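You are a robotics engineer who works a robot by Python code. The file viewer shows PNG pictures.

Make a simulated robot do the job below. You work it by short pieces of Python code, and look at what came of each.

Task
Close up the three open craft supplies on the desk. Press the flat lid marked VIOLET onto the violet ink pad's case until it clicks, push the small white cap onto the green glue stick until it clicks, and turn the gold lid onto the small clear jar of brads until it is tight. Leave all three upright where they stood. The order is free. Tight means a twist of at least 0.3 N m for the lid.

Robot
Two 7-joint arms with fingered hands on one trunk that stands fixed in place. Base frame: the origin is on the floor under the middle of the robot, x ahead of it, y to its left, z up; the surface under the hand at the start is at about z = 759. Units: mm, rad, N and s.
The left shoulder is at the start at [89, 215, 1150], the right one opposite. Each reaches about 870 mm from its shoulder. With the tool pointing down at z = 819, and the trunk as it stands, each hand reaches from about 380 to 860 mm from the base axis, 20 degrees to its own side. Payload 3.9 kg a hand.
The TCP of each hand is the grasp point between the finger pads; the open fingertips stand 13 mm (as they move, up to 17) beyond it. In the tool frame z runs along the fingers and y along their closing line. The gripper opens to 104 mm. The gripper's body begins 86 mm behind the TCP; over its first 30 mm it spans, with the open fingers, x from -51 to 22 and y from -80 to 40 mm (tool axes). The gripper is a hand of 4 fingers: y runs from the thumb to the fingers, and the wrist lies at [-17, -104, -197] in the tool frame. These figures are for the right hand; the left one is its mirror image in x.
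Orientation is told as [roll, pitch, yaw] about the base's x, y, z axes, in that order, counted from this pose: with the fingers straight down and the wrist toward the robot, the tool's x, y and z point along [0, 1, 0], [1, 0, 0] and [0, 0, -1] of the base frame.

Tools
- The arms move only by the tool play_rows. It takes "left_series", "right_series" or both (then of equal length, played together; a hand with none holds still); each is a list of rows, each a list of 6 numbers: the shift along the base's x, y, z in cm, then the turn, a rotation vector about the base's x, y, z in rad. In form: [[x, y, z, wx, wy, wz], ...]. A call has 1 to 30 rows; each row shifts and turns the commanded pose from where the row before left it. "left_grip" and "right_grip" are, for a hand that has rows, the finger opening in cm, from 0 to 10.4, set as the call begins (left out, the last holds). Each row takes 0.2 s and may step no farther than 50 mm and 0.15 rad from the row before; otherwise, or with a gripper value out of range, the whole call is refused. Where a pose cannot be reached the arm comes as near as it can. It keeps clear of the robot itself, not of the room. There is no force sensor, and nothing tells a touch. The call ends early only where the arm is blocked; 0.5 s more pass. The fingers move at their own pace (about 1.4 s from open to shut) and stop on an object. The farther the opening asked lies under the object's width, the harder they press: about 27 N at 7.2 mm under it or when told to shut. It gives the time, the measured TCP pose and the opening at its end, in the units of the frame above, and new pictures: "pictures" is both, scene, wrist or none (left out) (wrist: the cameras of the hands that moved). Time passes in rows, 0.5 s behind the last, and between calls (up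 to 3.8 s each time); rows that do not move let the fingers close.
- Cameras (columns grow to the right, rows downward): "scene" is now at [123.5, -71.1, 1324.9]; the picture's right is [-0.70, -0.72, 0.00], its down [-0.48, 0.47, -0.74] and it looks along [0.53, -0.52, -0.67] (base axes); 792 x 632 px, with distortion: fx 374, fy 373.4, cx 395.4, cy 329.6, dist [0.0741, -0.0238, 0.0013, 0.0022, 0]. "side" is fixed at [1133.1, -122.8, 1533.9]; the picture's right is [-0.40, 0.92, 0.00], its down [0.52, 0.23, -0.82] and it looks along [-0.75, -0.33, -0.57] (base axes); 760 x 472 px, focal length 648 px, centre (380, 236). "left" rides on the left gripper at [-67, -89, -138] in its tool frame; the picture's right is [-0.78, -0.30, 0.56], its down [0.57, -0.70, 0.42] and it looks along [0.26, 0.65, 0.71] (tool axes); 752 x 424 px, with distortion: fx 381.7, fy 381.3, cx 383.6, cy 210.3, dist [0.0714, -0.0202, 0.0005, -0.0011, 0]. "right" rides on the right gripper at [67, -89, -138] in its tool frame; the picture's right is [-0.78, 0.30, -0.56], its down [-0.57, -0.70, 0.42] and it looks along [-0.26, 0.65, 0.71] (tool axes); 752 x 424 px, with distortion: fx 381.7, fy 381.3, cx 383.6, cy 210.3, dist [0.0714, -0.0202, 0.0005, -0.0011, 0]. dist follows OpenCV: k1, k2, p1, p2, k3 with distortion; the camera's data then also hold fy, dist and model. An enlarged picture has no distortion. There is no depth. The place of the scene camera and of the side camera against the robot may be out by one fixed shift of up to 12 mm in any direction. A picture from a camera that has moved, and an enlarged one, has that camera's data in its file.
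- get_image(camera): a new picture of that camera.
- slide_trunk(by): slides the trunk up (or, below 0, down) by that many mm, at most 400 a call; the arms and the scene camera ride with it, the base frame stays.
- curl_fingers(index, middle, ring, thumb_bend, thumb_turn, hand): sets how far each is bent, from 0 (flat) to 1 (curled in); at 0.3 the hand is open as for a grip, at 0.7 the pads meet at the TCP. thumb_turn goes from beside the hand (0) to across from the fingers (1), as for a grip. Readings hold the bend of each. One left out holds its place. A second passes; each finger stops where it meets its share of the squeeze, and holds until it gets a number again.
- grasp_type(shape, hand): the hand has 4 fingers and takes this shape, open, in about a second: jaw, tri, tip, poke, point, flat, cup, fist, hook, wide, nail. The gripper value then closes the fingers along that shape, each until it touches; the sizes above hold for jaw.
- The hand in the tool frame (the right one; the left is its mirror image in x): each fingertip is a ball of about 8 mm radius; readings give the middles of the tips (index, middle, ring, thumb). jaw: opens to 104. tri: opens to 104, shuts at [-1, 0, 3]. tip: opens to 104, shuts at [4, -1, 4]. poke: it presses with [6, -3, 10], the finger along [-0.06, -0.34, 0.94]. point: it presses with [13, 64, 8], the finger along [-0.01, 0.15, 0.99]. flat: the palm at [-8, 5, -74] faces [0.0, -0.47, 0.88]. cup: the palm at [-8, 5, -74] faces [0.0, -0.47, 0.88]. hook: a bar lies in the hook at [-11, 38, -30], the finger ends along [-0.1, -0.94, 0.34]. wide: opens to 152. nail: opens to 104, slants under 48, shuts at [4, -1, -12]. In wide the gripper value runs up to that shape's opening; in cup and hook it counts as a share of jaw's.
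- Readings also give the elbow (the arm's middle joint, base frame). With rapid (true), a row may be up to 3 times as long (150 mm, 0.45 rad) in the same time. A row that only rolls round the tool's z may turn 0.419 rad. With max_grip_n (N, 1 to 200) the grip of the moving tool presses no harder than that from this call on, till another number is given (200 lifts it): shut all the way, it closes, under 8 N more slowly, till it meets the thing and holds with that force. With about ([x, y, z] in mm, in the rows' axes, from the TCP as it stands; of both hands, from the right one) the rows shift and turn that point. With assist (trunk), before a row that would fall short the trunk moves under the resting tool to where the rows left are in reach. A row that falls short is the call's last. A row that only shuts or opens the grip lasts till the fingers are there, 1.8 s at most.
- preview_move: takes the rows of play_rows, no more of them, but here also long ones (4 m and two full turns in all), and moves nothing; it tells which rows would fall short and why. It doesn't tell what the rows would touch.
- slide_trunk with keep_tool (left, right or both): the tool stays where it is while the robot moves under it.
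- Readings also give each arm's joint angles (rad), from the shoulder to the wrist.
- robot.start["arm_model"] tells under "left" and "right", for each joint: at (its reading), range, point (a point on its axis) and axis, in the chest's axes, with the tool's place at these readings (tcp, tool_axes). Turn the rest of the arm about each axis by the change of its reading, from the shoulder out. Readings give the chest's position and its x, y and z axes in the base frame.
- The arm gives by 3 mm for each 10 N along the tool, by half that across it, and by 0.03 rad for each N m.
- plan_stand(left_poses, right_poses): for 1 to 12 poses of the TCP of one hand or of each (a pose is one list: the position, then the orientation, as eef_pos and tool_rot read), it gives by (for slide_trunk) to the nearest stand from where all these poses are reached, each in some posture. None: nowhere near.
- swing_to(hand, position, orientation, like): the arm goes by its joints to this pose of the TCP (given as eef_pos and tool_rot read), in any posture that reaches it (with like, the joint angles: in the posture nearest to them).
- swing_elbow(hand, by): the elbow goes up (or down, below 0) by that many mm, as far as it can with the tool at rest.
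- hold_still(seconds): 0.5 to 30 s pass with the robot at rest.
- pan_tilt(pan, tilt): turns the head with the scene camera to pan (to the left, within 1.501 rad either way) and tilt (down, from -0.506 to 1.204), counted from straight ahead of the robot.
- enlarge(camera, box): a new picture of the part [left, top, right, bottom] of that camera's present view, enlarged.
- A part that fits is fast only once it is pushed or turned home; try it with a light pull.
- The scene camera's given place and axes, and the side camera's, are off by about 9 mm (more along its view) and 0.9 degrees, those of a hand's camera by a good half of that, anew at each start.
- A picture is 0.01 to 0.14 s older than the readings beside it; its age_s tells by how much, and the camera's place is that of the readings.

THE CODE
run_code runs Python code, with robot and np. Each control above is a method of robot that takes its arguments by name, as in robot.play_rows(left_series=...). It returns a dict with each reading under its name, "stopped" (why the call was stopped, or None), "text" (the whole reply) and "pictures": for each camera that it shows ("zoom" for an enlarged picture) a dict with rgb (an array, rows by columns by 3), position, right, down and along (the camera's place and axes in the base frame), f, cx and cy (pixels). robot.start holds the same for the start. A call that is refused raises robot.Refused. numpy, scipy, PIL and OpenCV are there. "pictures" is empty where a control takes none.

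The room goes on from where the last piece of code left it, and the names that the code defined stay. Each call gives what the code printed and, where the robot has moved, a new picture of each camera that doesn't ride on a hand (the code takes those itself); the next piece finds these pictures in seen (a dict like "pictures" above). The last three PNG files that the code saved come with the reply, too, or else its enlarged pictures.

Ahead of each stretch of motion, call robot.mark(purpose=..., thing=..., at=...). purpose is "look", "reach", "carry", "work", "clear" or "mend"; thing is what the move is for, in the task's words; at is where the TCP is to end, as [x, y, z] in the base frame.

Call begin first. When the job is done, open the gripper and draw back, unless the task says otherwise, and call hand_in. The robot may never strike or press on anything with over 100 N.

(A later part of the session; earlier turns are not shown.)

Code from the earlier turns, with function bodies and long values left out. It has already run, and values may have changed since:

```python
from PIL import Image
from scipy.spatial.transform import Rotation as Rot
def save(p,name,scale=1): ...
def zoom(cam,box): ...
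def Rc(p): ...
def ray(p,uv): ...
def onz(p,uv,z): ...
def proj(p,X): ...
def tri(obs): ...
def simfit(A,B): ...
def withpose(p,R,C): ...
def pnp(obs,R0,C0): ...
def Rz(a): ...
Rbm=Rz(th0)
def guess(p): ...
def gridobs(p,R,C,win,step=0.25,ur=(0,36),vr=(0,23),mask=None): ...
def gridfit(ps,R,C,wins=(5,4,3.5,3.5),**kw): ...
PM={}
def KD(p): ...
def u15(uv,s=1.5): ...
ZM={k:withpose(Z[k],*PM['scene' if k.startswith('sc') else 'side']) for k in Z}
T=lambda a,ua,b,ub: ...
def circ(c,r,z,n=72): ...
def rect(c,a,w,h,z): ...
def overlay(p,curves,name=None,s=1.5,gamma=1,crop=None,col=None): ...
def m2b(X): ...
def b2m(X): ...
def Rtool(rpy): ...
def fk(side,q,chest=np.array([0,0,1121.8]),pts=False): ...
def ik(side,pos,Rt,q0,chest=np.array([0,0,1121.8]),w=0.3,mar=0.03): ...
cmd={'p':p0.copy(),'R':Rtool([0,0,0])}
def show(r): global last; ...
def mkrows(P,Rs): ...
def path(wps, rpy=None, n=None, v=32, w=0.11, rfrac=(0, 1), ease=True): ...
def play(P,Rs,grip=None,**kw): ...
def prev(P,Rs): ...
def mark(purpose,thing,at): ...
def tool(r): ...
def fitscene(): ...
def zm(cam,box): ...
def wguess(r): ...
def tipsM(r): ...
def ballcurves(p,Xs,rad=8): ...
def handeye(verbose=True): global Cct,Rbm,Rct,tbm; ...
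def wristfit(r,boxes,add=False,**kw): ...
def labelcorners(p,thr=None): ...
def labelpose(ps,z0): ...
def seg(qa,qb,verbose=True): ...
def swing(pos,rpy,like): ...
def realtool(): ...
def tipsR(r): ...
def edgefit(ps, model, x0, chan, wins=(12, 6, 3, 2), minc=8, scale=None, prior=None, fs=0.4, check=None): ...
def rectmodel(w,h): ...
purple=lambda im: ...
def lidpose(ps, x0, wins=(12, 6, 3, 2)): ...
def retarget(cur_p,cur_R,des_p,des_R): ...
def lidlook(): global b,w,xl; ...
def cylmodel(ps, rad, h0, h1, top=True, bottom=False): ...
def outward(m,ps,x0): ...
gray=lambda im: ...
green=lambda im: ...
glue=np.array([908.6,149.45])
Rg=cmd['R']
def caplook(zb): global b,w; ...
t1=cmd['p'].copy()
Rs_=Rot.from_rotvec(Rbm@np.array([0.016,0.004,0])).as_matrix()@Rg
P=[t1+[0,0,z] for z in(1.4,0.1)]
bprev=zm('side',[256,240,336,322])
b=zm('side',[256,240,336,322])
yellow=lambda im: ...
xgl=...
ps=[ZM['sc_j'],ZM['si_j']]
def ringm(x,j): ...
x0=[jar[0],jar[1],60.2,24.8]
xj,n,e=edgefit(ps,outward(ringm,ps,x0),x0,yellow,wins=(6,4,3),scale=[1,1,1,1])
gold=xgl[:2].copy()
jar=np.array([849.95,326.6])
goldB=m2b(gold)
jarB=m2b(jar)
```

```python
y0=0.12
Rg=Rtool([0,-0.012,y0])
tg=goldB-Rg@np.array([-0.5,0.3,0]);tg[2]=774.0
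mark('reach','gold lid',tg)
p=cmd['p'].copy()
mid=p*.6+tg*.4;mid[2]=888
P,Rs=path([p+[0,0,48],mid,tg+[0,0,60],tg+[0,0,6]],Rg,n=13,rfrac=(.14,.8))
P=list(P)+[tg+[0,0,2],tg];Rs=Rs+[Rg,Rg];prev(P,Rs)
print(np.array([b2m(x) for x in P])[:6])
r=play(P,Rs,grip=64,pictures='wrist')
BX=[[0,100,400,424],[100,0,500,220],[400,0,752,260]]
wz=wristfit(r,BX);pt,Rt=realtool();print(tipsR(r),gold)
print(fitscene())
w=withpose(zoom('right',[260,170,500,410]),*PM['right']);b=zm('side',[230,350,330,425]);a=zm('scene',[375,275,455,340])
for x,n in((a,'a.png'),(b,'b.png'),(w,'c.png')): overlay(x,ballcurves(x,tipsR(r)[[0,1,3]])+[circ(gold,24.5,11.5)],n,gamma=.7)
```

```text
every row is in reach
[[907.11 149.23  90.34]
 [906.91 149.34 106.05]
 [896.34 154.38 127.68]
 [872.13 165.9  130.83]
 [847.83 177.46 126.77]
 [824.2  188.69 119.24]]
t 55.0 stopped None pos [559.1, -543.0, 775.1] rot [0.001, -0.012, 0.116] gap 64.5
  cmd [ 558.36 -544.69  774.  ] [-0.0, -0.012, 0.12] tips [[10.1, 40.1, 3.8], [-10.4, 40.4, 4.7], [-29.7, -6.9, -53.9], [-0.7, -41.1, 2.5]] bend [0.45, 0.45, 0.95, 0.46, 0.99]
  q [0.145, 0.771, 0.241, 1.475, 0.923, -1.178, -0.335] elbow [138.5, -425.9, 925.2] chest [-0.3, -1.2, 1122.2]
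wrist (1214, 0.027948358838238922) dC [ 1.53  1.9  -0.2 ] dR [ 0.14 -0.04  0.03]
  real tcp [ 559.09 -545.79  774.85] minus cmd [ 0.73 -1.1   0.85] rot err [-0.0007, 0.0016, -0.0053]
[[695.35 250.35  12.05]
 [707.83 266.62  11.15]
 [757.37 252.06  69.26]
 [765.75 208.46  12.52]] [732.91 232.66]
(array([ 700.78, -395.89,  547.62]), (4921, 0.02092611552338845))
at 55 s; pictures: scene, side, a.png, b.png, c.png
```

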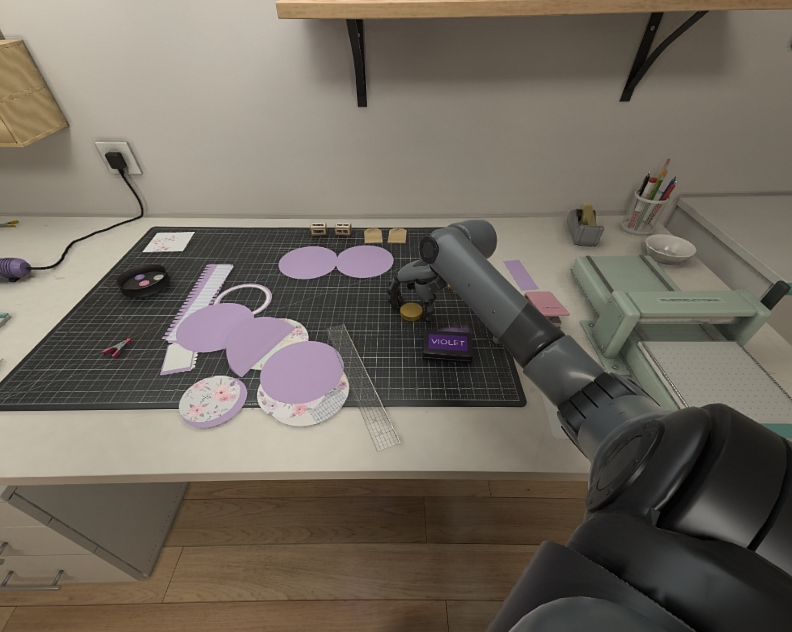

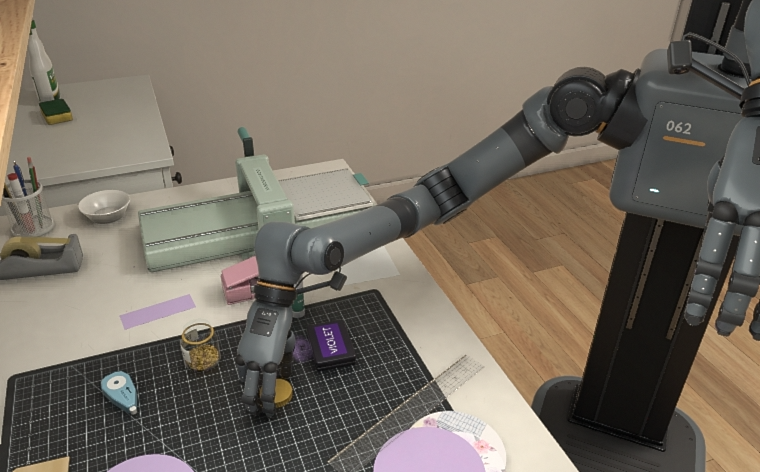

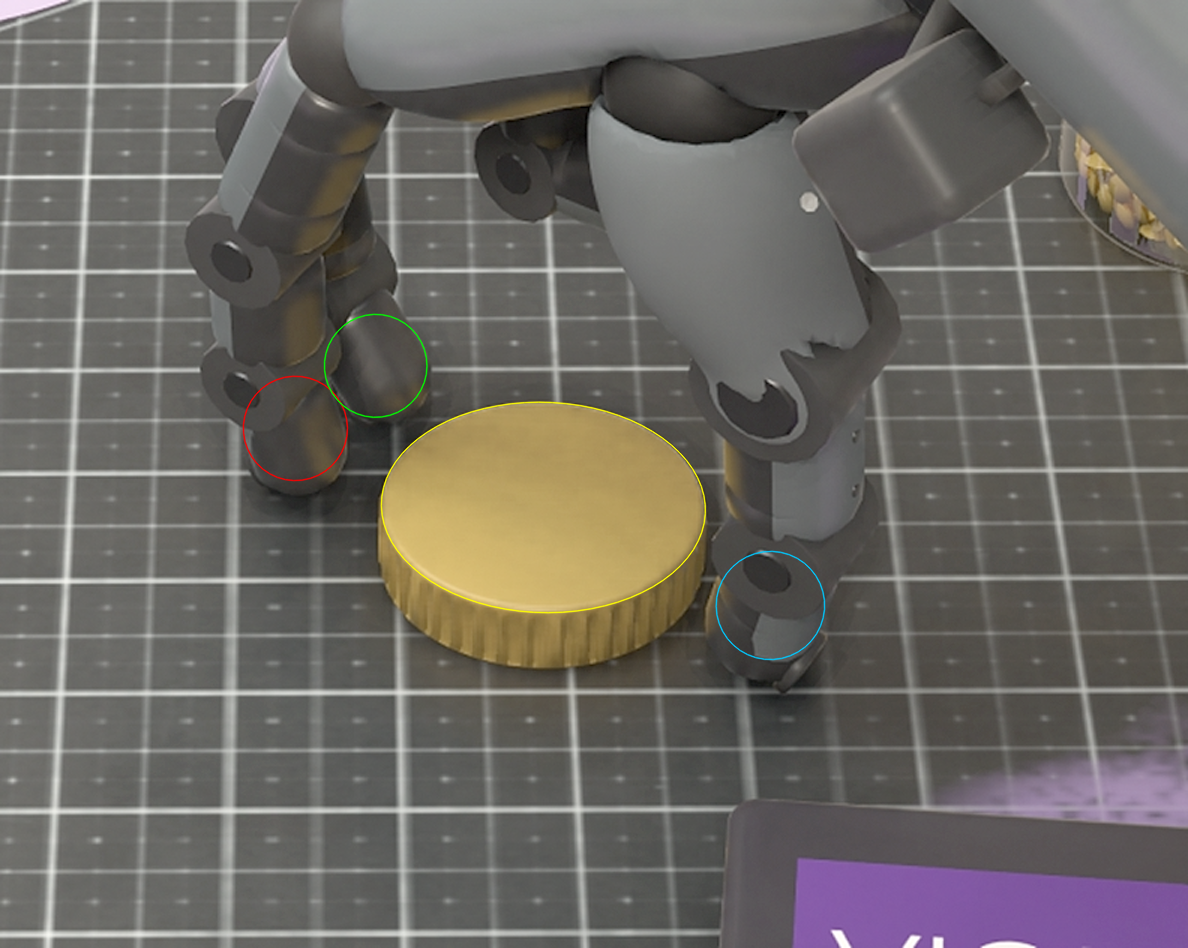

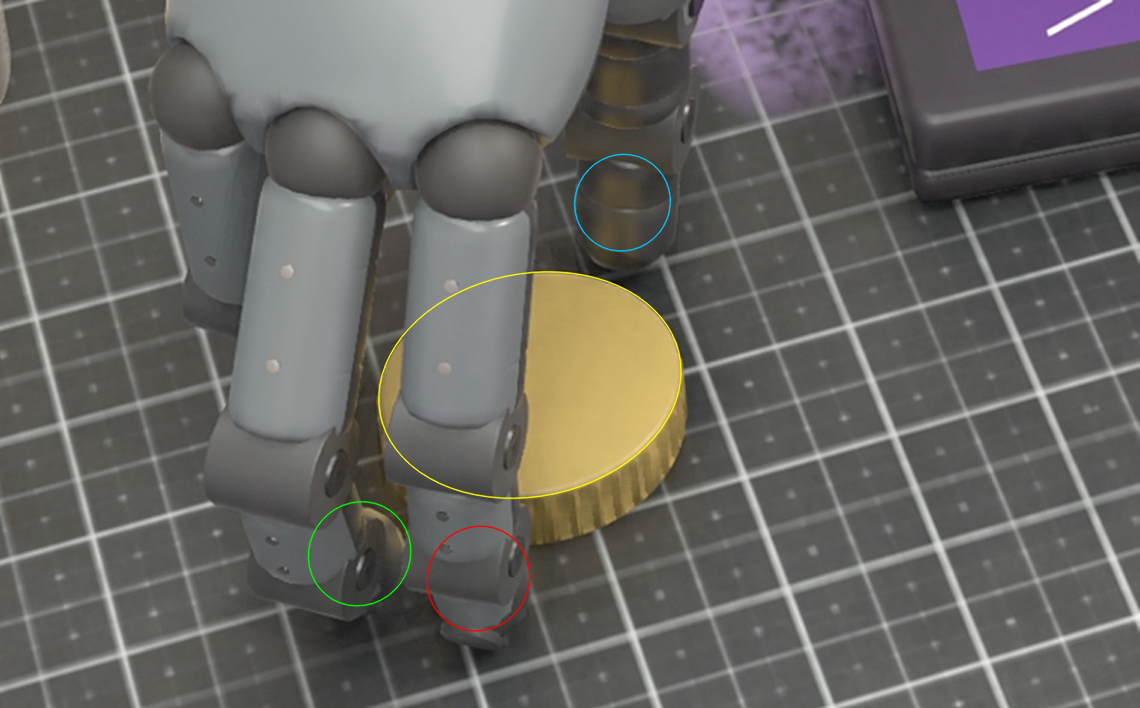

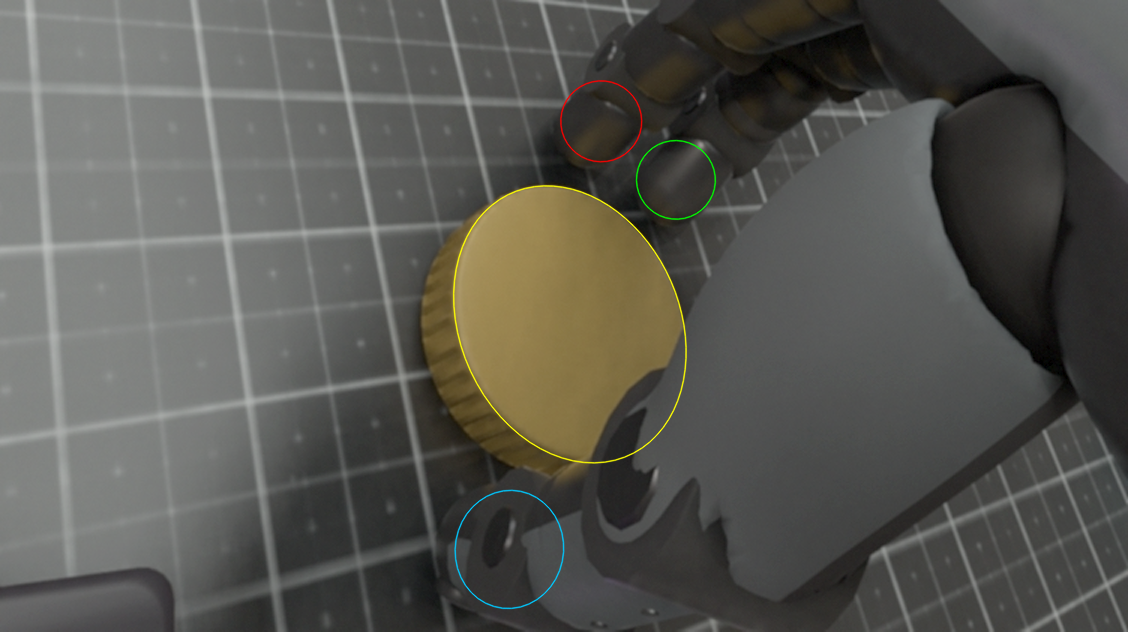

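```python
g=cmd['p']+[-0.5,0.6,-0.6]
r=play([g]*4,[Rg]*4,grip=30,max_grip_n=9)
r=play([g],[Rg],pictures='wrist');w0=r['pictures']['right']
if 40<r['right_finger_gap']<52:
    mark('carry','gold lid',jarB+[0,0,78])
    r=play([g+[0,0,z] for z in(3,9,17,25)],[Rg]*4,pictures='wrist')
wz=wristfit(r,BX);pt,Rt=realtool();print(tipsR(r));print(fitscene())
w=withpose(zoom('right',[260,170,500,410]),*PM['right']);b=zm('side',[230,340,330,415]);a=zm('scene',[375,268,455,333])
def goldpose(ps,x0,wins=(12,8,5,3,2),**kw):
    m=cylmodel(ps,24.8,-11.5,0,bottom=True)
    x,n,e=edgefit(ps,outward(m,ps,x0),x0,yellow,wins=wins,scale=[1,1,1,.01,.01],minc=14,**kw);print('gold',x[:3],'tilt deg',np.degrees(x[3:]),n,e);return x
def goldcv(x):
    R=Rot.from_rotvec([x[3],x[4],0]).as_matrix();return [circ([0,0],24.6,0)@R.T+x[:3],circ([0,0],24.8,-11.5)@R.T+x[:3]]
xq=goldpose([a,b,w],[gold[0],gold[1],35.5,0,0])
for x,n in((a,'a.png'),(b,'b.png'),(w,'c.png')): overlay(x,goldcv(xq),n,gamma=.7)
```

```text
t 56.3 stopped None pos [557.8, -544.0, 775.4] rot [-0.002, -0.009, 0.115] gap 41.0
  cmd [ 557.86 -544.09  773.4 ] [-0.0, -0.012, 0.12] tips [[8.0, 28.5, 4.4], [-10.8, 26.4, 3.3], [-30.4, -6.9, -58.0], [-0.3, -31.5, 3.1]] bend [0.55, 0.56, 0.98, 0.54, 1.0]
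  q [0.141, 0.771, 0.239, 1.478, 0.922, -1.18, -0.333] elbow [139.5, -426.5, 926.8] chest [-0.8, -0.8, 1122.2]
t 56.8 stopped None pos [557.8, -544.0, 775.4] rot [-0.002, -0.009, 0.115] gap 40.4
  cmd [ 557.86 -544.09  773.4 ] [-0.0, -0.012, 0.12] tips [[8.7, 26.9, 3.6], [-11.6, 25.7, 4.1], [-30.6, -6.8, -62.4], [-0.3, -31.5, 3.1]] bend [0.55, 0.56, 1.0, 0.54, 1.0]
  q [0.141, 0.771, 0.239, 1.478, 0.922, -1.18, -0.333] elbow [139.5, -426.5, 926.8] chest [-0.7, -0.8, 1122.2]
t 58.0 stopped None pos [557.2, -543.8, 800.1] rot [-0.001, -0.01, 0.116] gap 40.4
  cmd [ 557.86 -544.09  798.4 ] [-0.0, -0.012, 0.12] tips [[8.7, 26.9, 3.6], [-11.6, 25.7, 4.1], [-29.7, -4.5, -64.3], [-0.3, -31.5, 3.1]] bend [0.55, 0.56, 1.0, 0.54, 1.0]
  q [0.143, 0.794, 0.26, 1.522, 0.932, -1.225, -0.304] elbow [137.9, -434.6, 933.0] chest [-0.2, -1.1, 1122.2]
wrist (1447, 0.025759837604472313) dC [-0.09  1.13 -1.05] dR [ 0.04 -0.05 -0.02]
  real tcp [ 558.03 -544.72  799.11] minus cmd [ 0.18 -0.63  0.71] rot err [-0.0018, 0.0016, -0.0051]
[[706.58 241.77  36.36]
 [720.1  256.95  35.86]
 [755.52 251.95 103.97]
 [757.98 212.62  36.28]]
(array([ 700.71, -396.03,  547.62]), (4986, 0.020875991274863222))
gold [734.21 231.23  36.19] tilt deg [-1.44  1.07] [76, 71, 64] 0.4243909547114785
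at 58 s; pictures: scene, side, a.png, b.png, c.png
```

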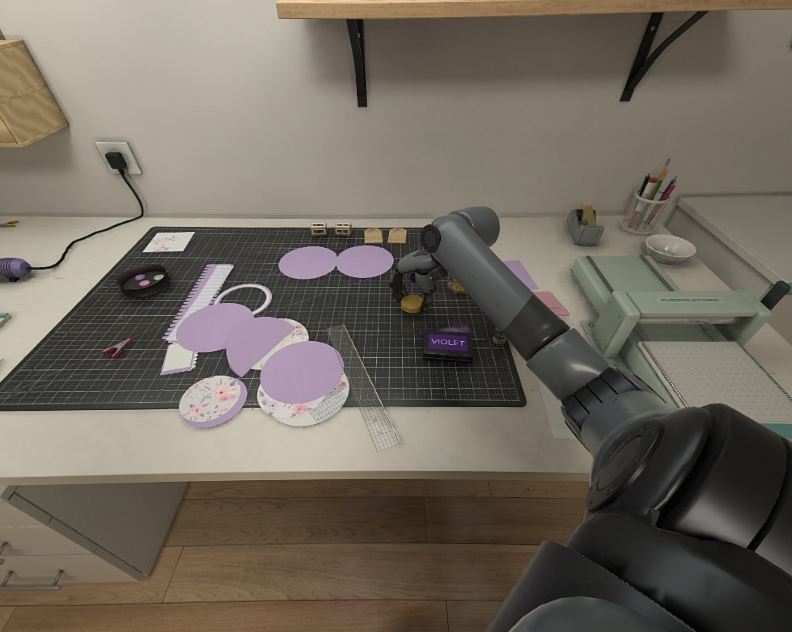

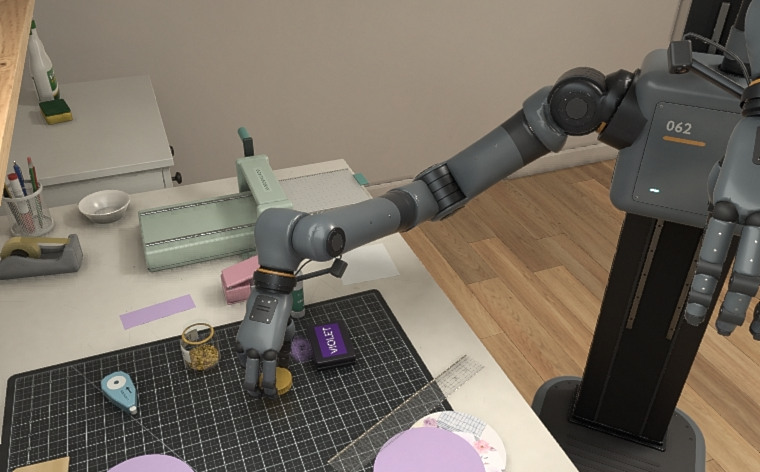

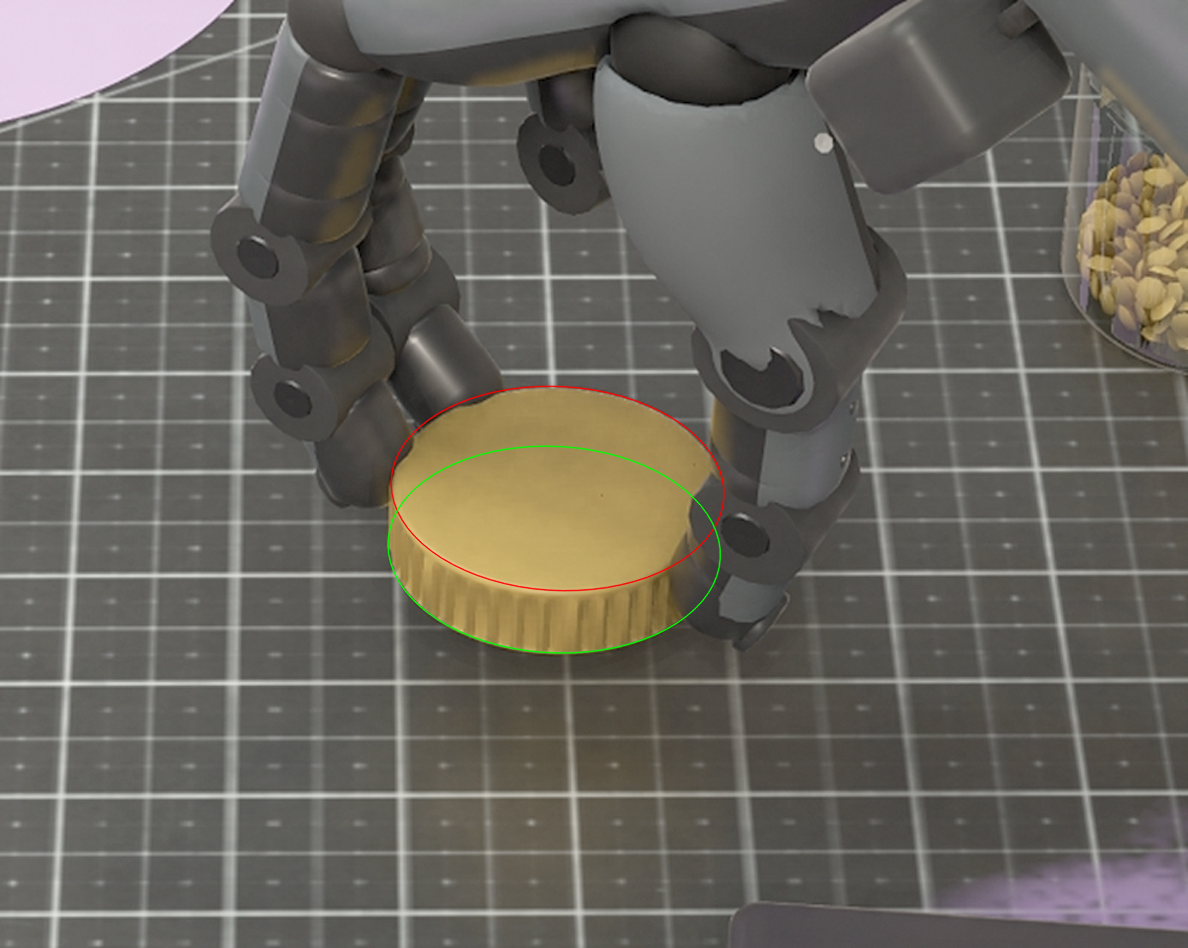

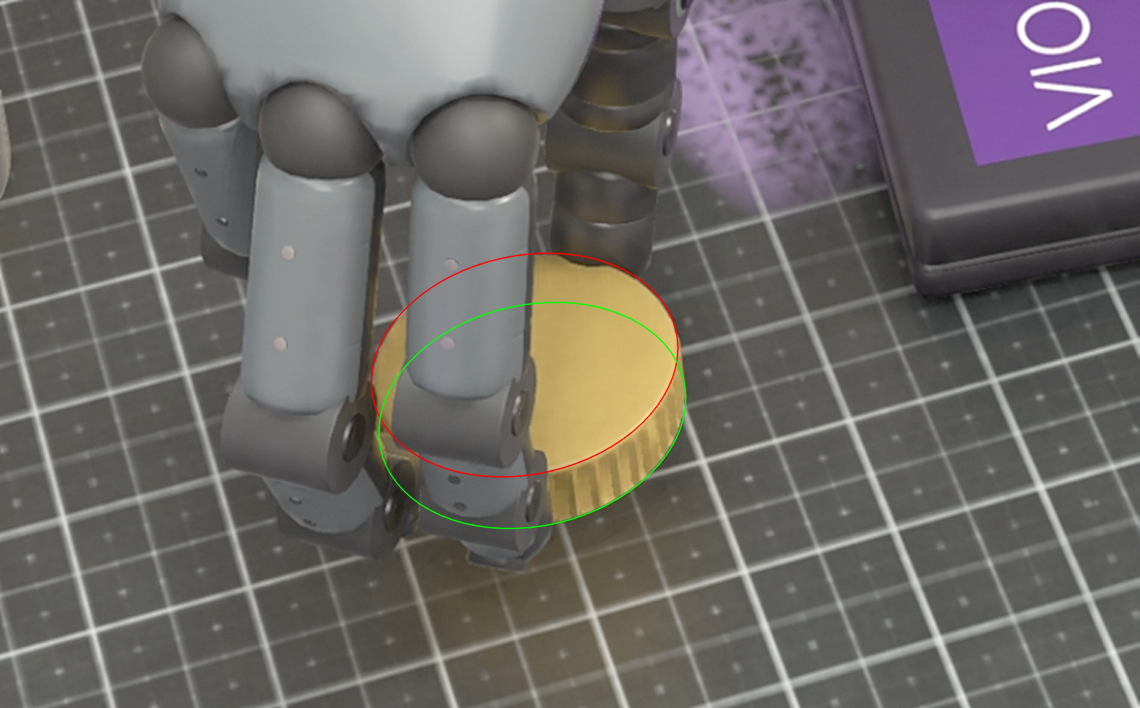

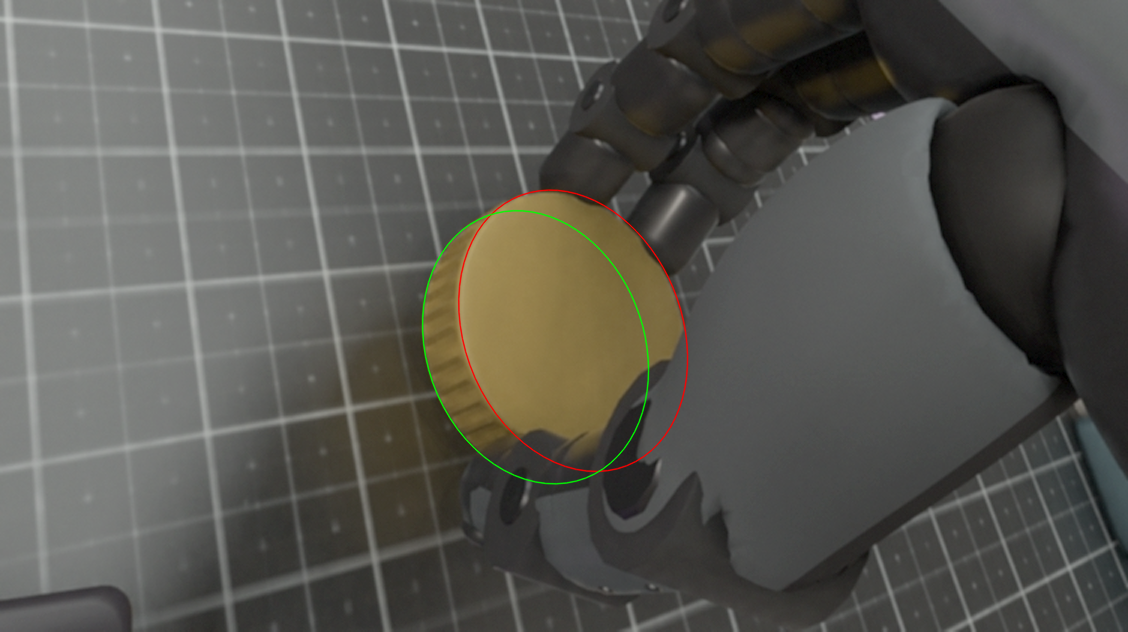

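```python
xb=goldpose([ZM['sc_a'],ZM['si_a']],[gold[0],gold[1],11.5,0,0],wins=(5,3,2))
xq2=goldpose([a,b],xq,wins=(5,3,2))
tilt=(xq[3:]-xb[3:]*0.7)*0.8;print(np.degrees(tilt))
tg,Rg=retarget(xq[:3],Rot.from_rotvec([tilt[0],tilt[1],0]).as_matrix(),[jar[0],jar[1],89.5],np.eye(3))
p=cmd['p'].copy();mid=p*.6+tg*.4;mid[2]=tg[2]+10
mark('carry','gold lid',tg-[0,0,14])
P,Rs=path([p+[0,0,20],mid,tg+[0,0,14],tg],Rg,n=11);prev(P,Rs)
r=play(P,Rs,pictures='wrist')
def jarlook(z,pics=True,add=False):
    global a,b,w,xq,pt,Rt
    wz=wristfit(r,BX,add=add);pt,Rt=realtool();fitscene()
    w=withpose(zoom('right',[220,170,480,424]),*PM['right']);b=zm('side',[150,295,250,378]);a=zm('scene',[422,235,502,300])
    xq=goldpose([a,b,w],[jar[0],jar[1],z,0,0])
    if pics:
        for x,n in((a,'a.png'),(b,'b.png'),(w,'c.png')): overlay(x,goldcv(xq)+[circ(jar,24.9,60.3)],n,gamma=.7)
jarlook(89.5,add=True);print(jar)
```

```text
gold [733.04 232.76  11.82] tilt deg [-0.61  0.94] [103, 110] 0.2911154825611131
gold [734.28 231.18  36.2 ] tilt deg [-1.06  1.64] [74, 71] 0.3486777273588838
[-0.81  0.33]
every row is in reach
t 60.7 stopped None pos [545.1, -692.1, 851.4] rot [-0.017, -0.014, 0.117] gap 40.4
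  cmd [ 543.18 -693.27  851.78] [-0.0146, -0.0162, 0.1202] tips [[8.7, 26.9, 3.6], [-11.6, 25.7, 4.1], [-29.7, -4.5, -64.3], [-0.3, -31.5, 3.1]] bend [0.55, 0.56, 1.0, 0.54, 1.0]
  q [0.454, 1.037, 0.291, 0.904, 1.134, -1.281, -0.724] elbow [195.9, -464.7, 1016.1] chest [-0.2, -1.2, 1122.2]
wrist (1397, 0.027304963176645686) dC [1.54 0.46 0.6 ] dR [-0.03 -0.02 -0.01]
  real tcp [ 544.42 -693.5   852.06] minus cmd [ 1.24 -0.23  0.27] rot err [-0.0025, 0.0013, -0.0032]
gold [848.98 327.05  89.07] tilt deg [-0.04  0.71] [80, 55, 56] 0.2767148160636808
[849.95 326.6 ]
at 61 s; pictures: scene, side, a.png, b.png, c.png
```

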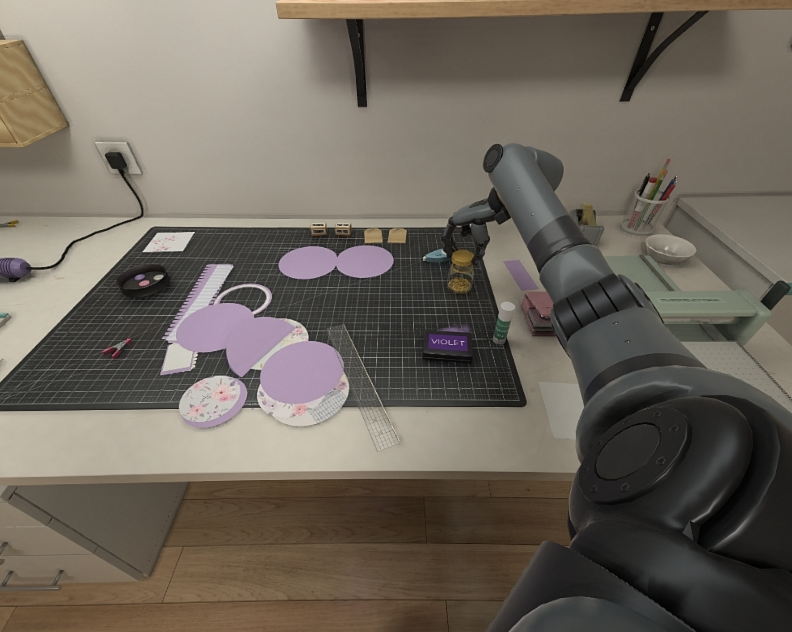

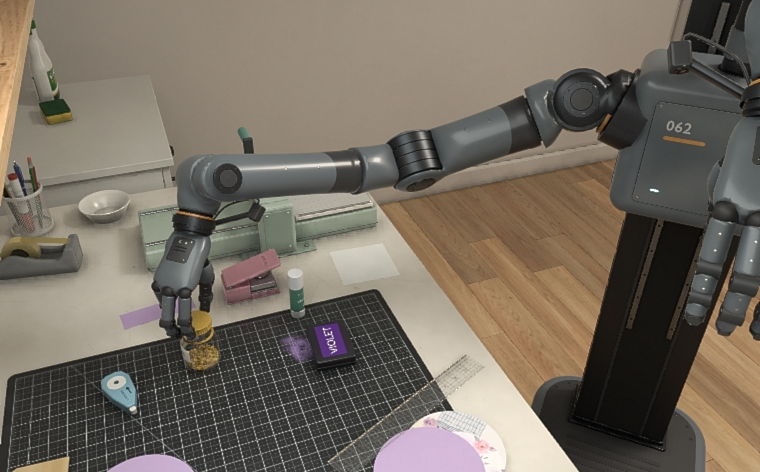

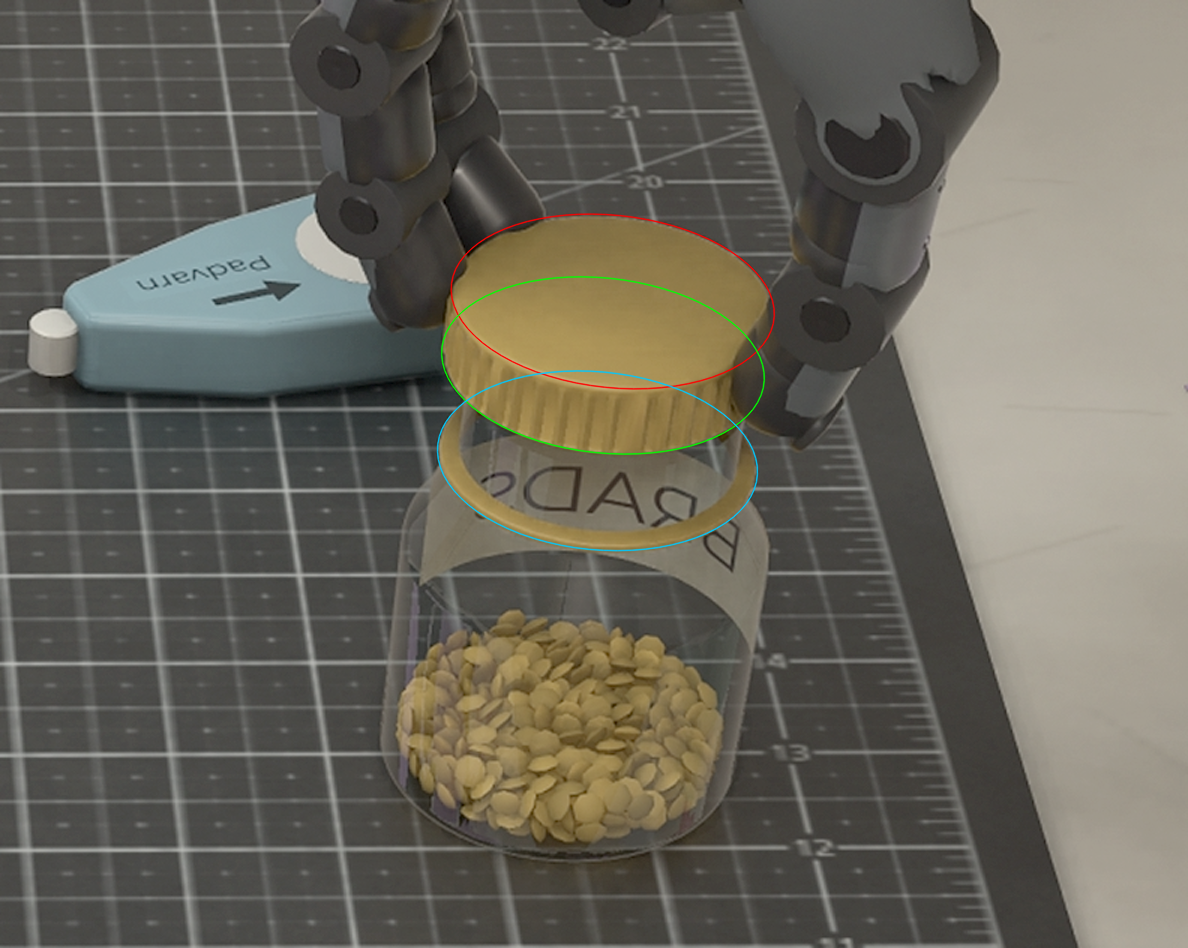

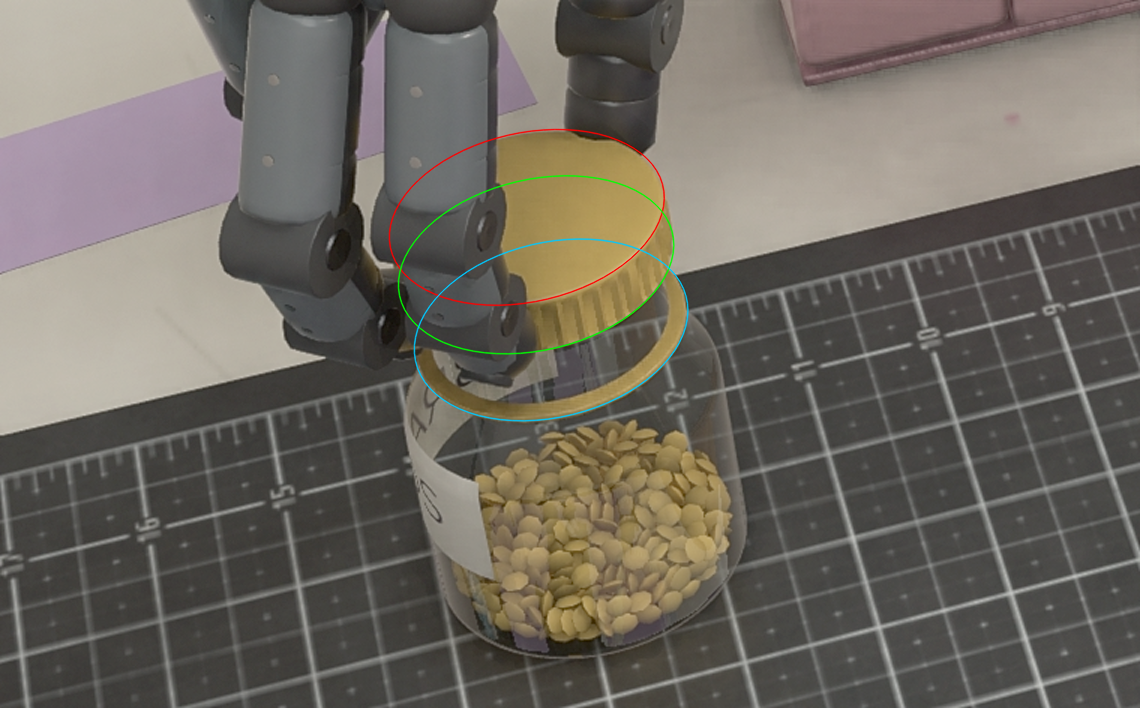

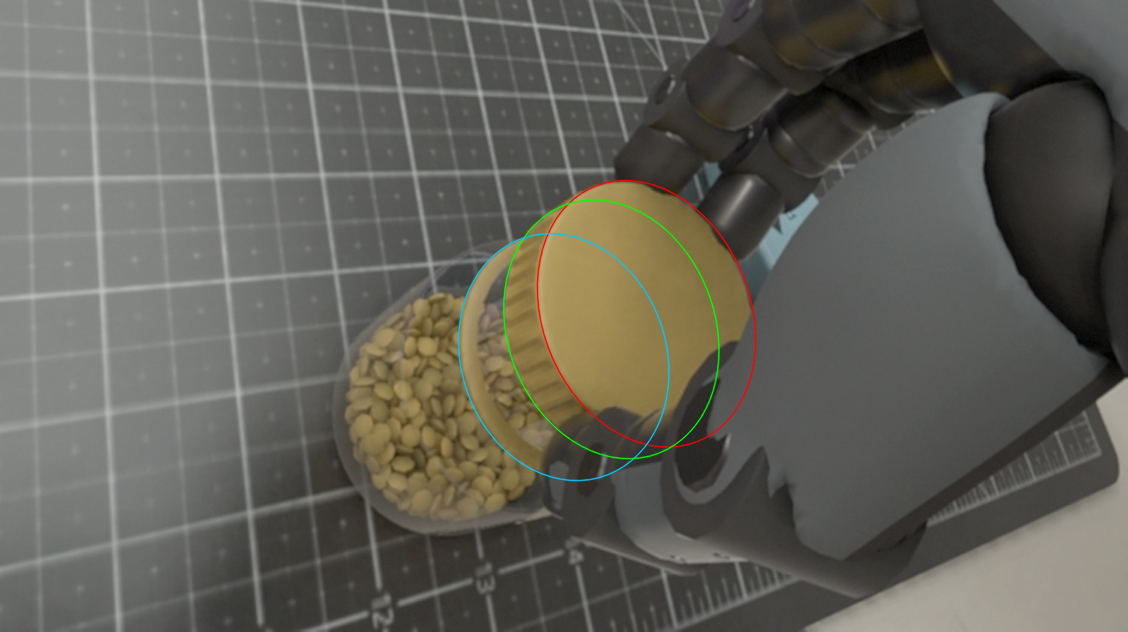

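```python
t0=cmd['p']+Rbm@np.array([jar[0]-xq[0]+0.1,jar[1]-xq[1]+0.05,0]);ztop=xq[2]
P=[t0-[0,0,z] for z in(2,5.5,9,12,14.2)]
r=play(P,[Rg]*len(P),pictures='wrist')
jarlook(76);print(jar,'free top would be',ztop-14.2)
```

```text
t 62.0 stopped None pos [541.7, -693.3, 840.2] rot [-0.018, -0.019, 0.116] gap 40.4
  cmd [ 542.14 -693.74  837.58] [-0.0146, -0.0162, 0.1202] tips [[8.7, 26.9, 3.6], [-11.6, 25.7, 4.1], [-29.7, -4.5, -64.3], [0.4, -30.7, 3.0]] bend [0.55, 0.56, 1.0, 0.54, 1.0]
  q [0.442, 1.025, 0.295, 0.897, 1.136, -1.262, -0.74] elbow [195.1, -465.5, 1011.9] chest [-0.7, -0.4, 1122.3]
wrist (1352, 0.024964422766724233) dC [-0.34  0.44  0.63] dR [0.03 0.07 0.07]
  real tcp [ 542.12 -693.3   840.7 ] minus cmd [-0.02  0.44  3.11] rot err [-0.0032, -0.0017, -0.0032]
gold [850.29 325.42  79.28] tilt deg [-0.54  0.43] [81, 54, 57] 0.40956457641190286
[849.95 326.6 ] free top would be 74.86607830674599
at 62 s; pictures: scene, side, a.png, b.png, c.png
```

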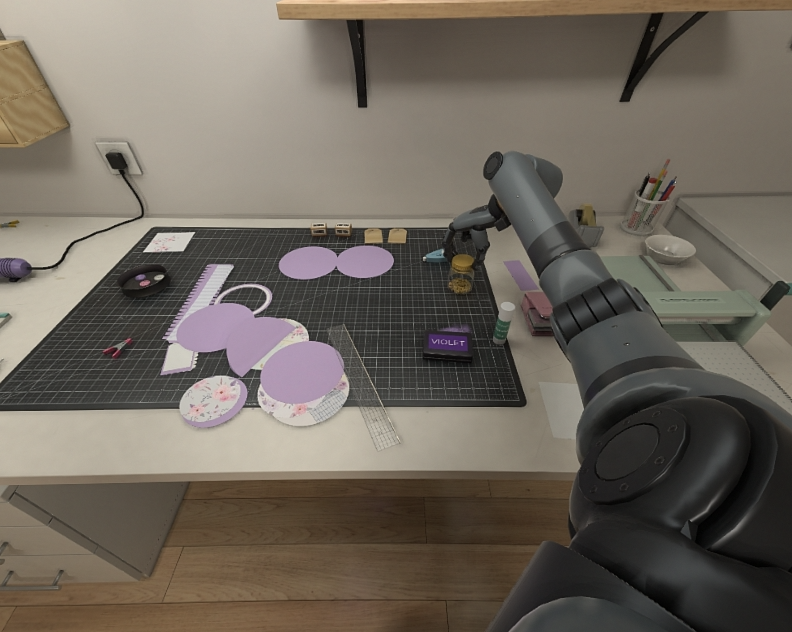

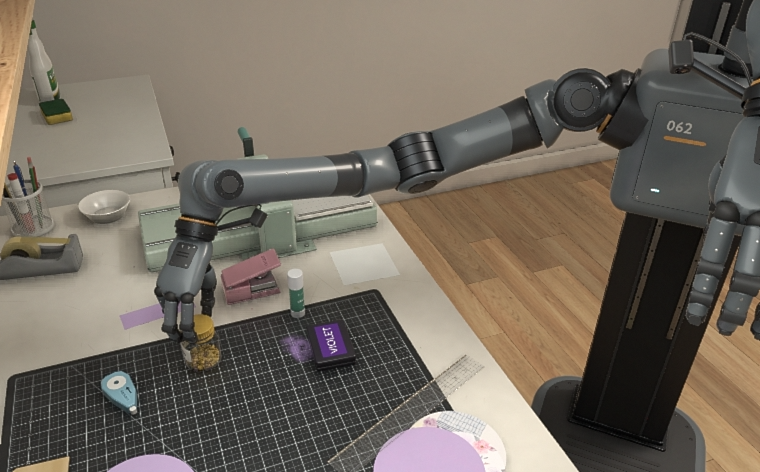

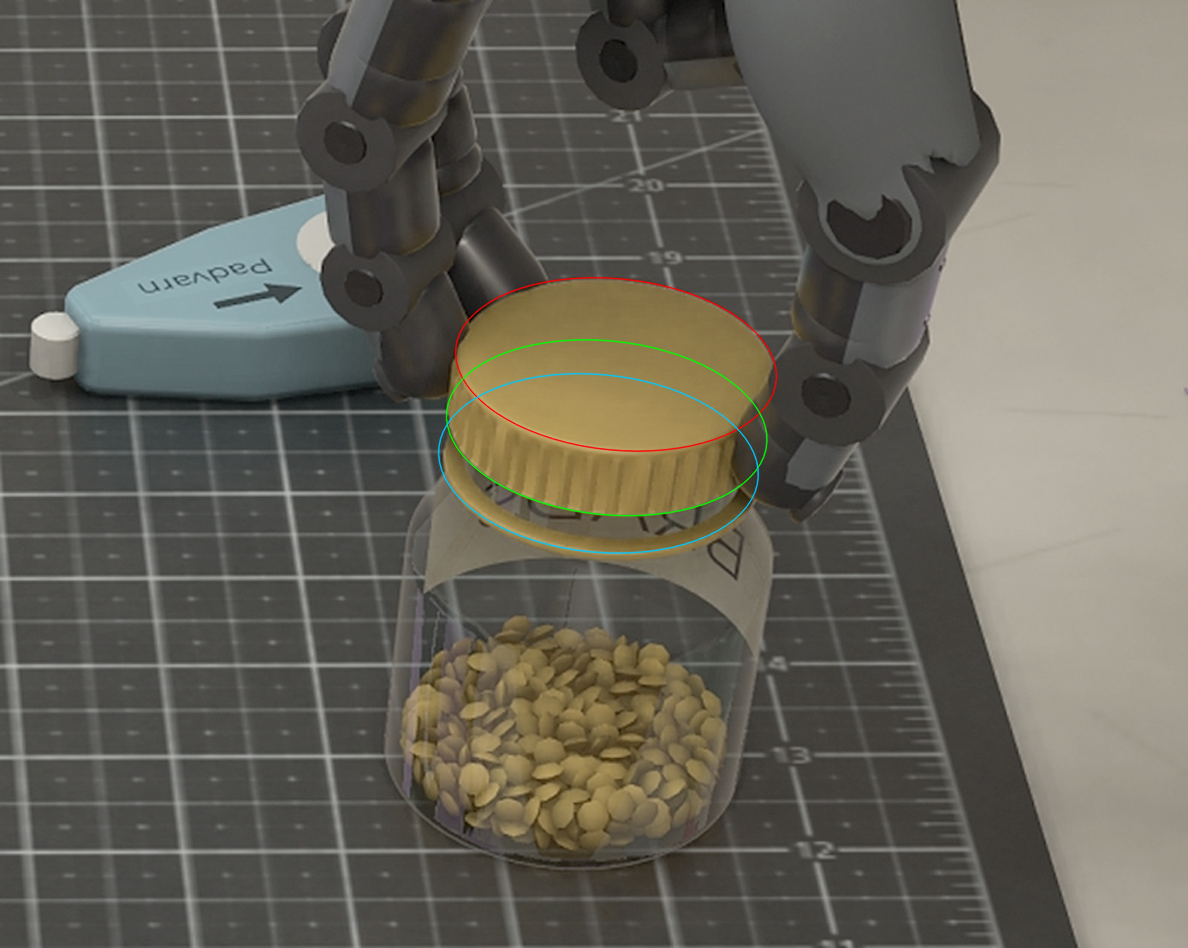

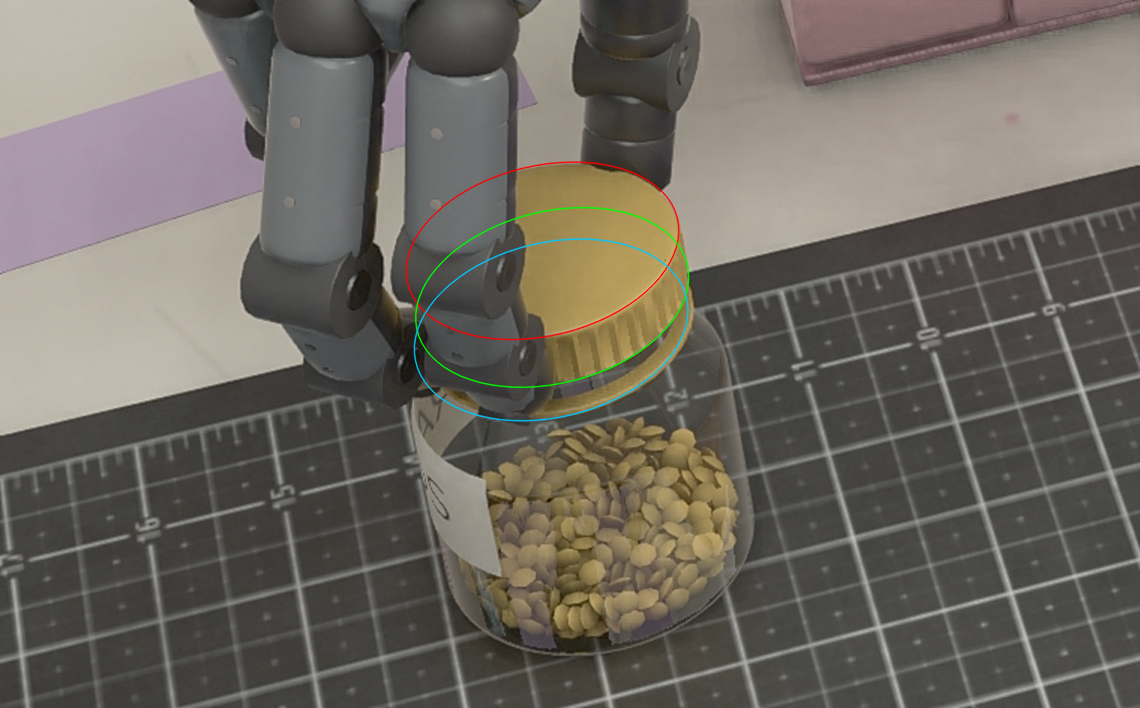

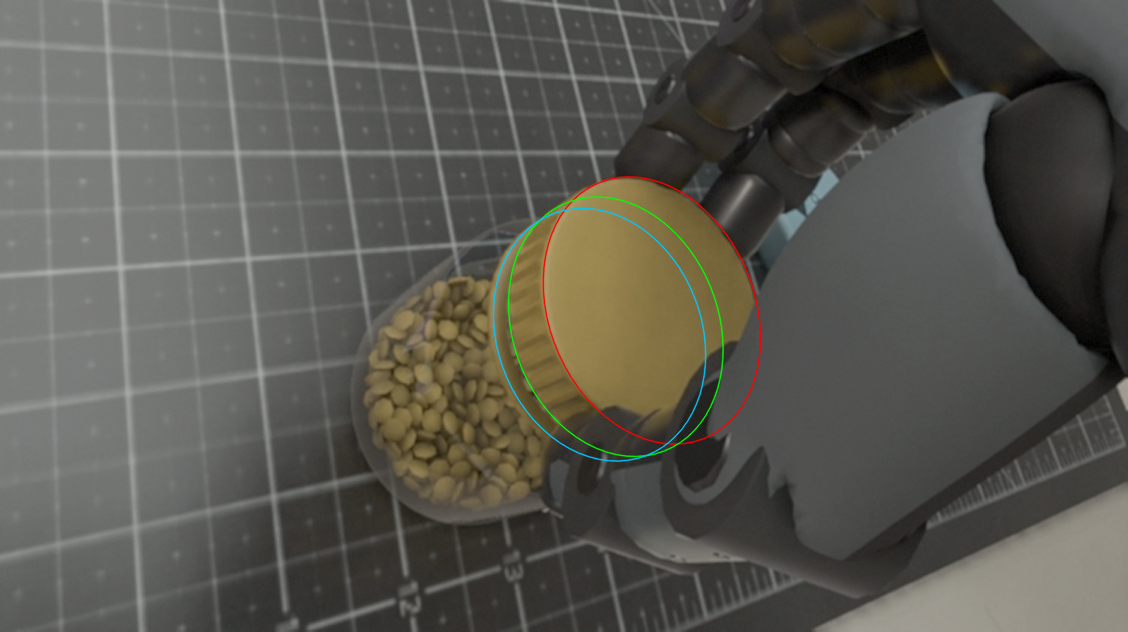

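```python
def stroke(ang,dz,c,step=0.14,pre=0):
    n=int(np.ceil(abs(ang)/step))+2
    t=(np.arange(n)+.5)/n;sp=np.minimum(1,np.minimum(t,1-t)/(2.0/n));s=np.cumsum(sp)/sp.sum()
    P=[cmd['p'].copy()]*pre;Rs=[cmd['R']]*pre
    for si in s:
        R=Rz(ang*si);d=cmd['p']-c;P.append(c+R@d+[0,0,dz*si]);Rs.append(R@cmd['R'])
    return P,Rs
c=m2b(xq[:3])-np.array([0.3,0.2,0]);print(c,cmd['p'])
J0=dict(a=a,b=b,w=w)
mark('work','gold lid',cmd['p']-[0,0,1.5])
P,Rs=stroke(-2.1,-1.3,c,pre=1);prev(P,Rs)
r=play(P,Rs,grip=0,max_grip_n=18,pictures='wrist')
jarlook(78)
```

```text
[ 540.75 -693.86  838.78] [ 542.14 -693.74  837.58]
every row is in reach
t 65.9 stopped None pos [539.9, -694.5, 840.0] rot [-0.014, -0.019, -1.977] gap 38.7
  cmd [ 540.15 -695.13  836.28] [-0.0146, -0.0162, -1.9798] tips [[9.6, 25.4, 3.5], [-11.1, 24.2, 3.9], [-29.8, -3.8, -63.4], [-0.4, -30.5, 3.5]] bend [0.56, 0.57, 1.0, 0.56, 1.0]
  q [0.764, 0.763, 0.073, 0.651, -0.113, -1.609, 1.534] elbow [285.2, -397.3, 1006.9] chest [-0.7, -0.5, 1122.2]
wrist (393, 0.039338695980772824) dC [ 0.92  0.68 -0.34] dR [ 0.06  0.06 -0.03]
  real tcp [ 539.85 -695.46  839.49] minus cmd [-0.3  -0.33  3.21] rot err [-0.002, -0.0006, 0.0023]
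gold [851.78 324.79  78.83] tilt deg [1.46 1.01] [18, 53, 59] 0.38442519081759574
at 66 s; pictures: scene, side, a.png, b.png, c.png
```

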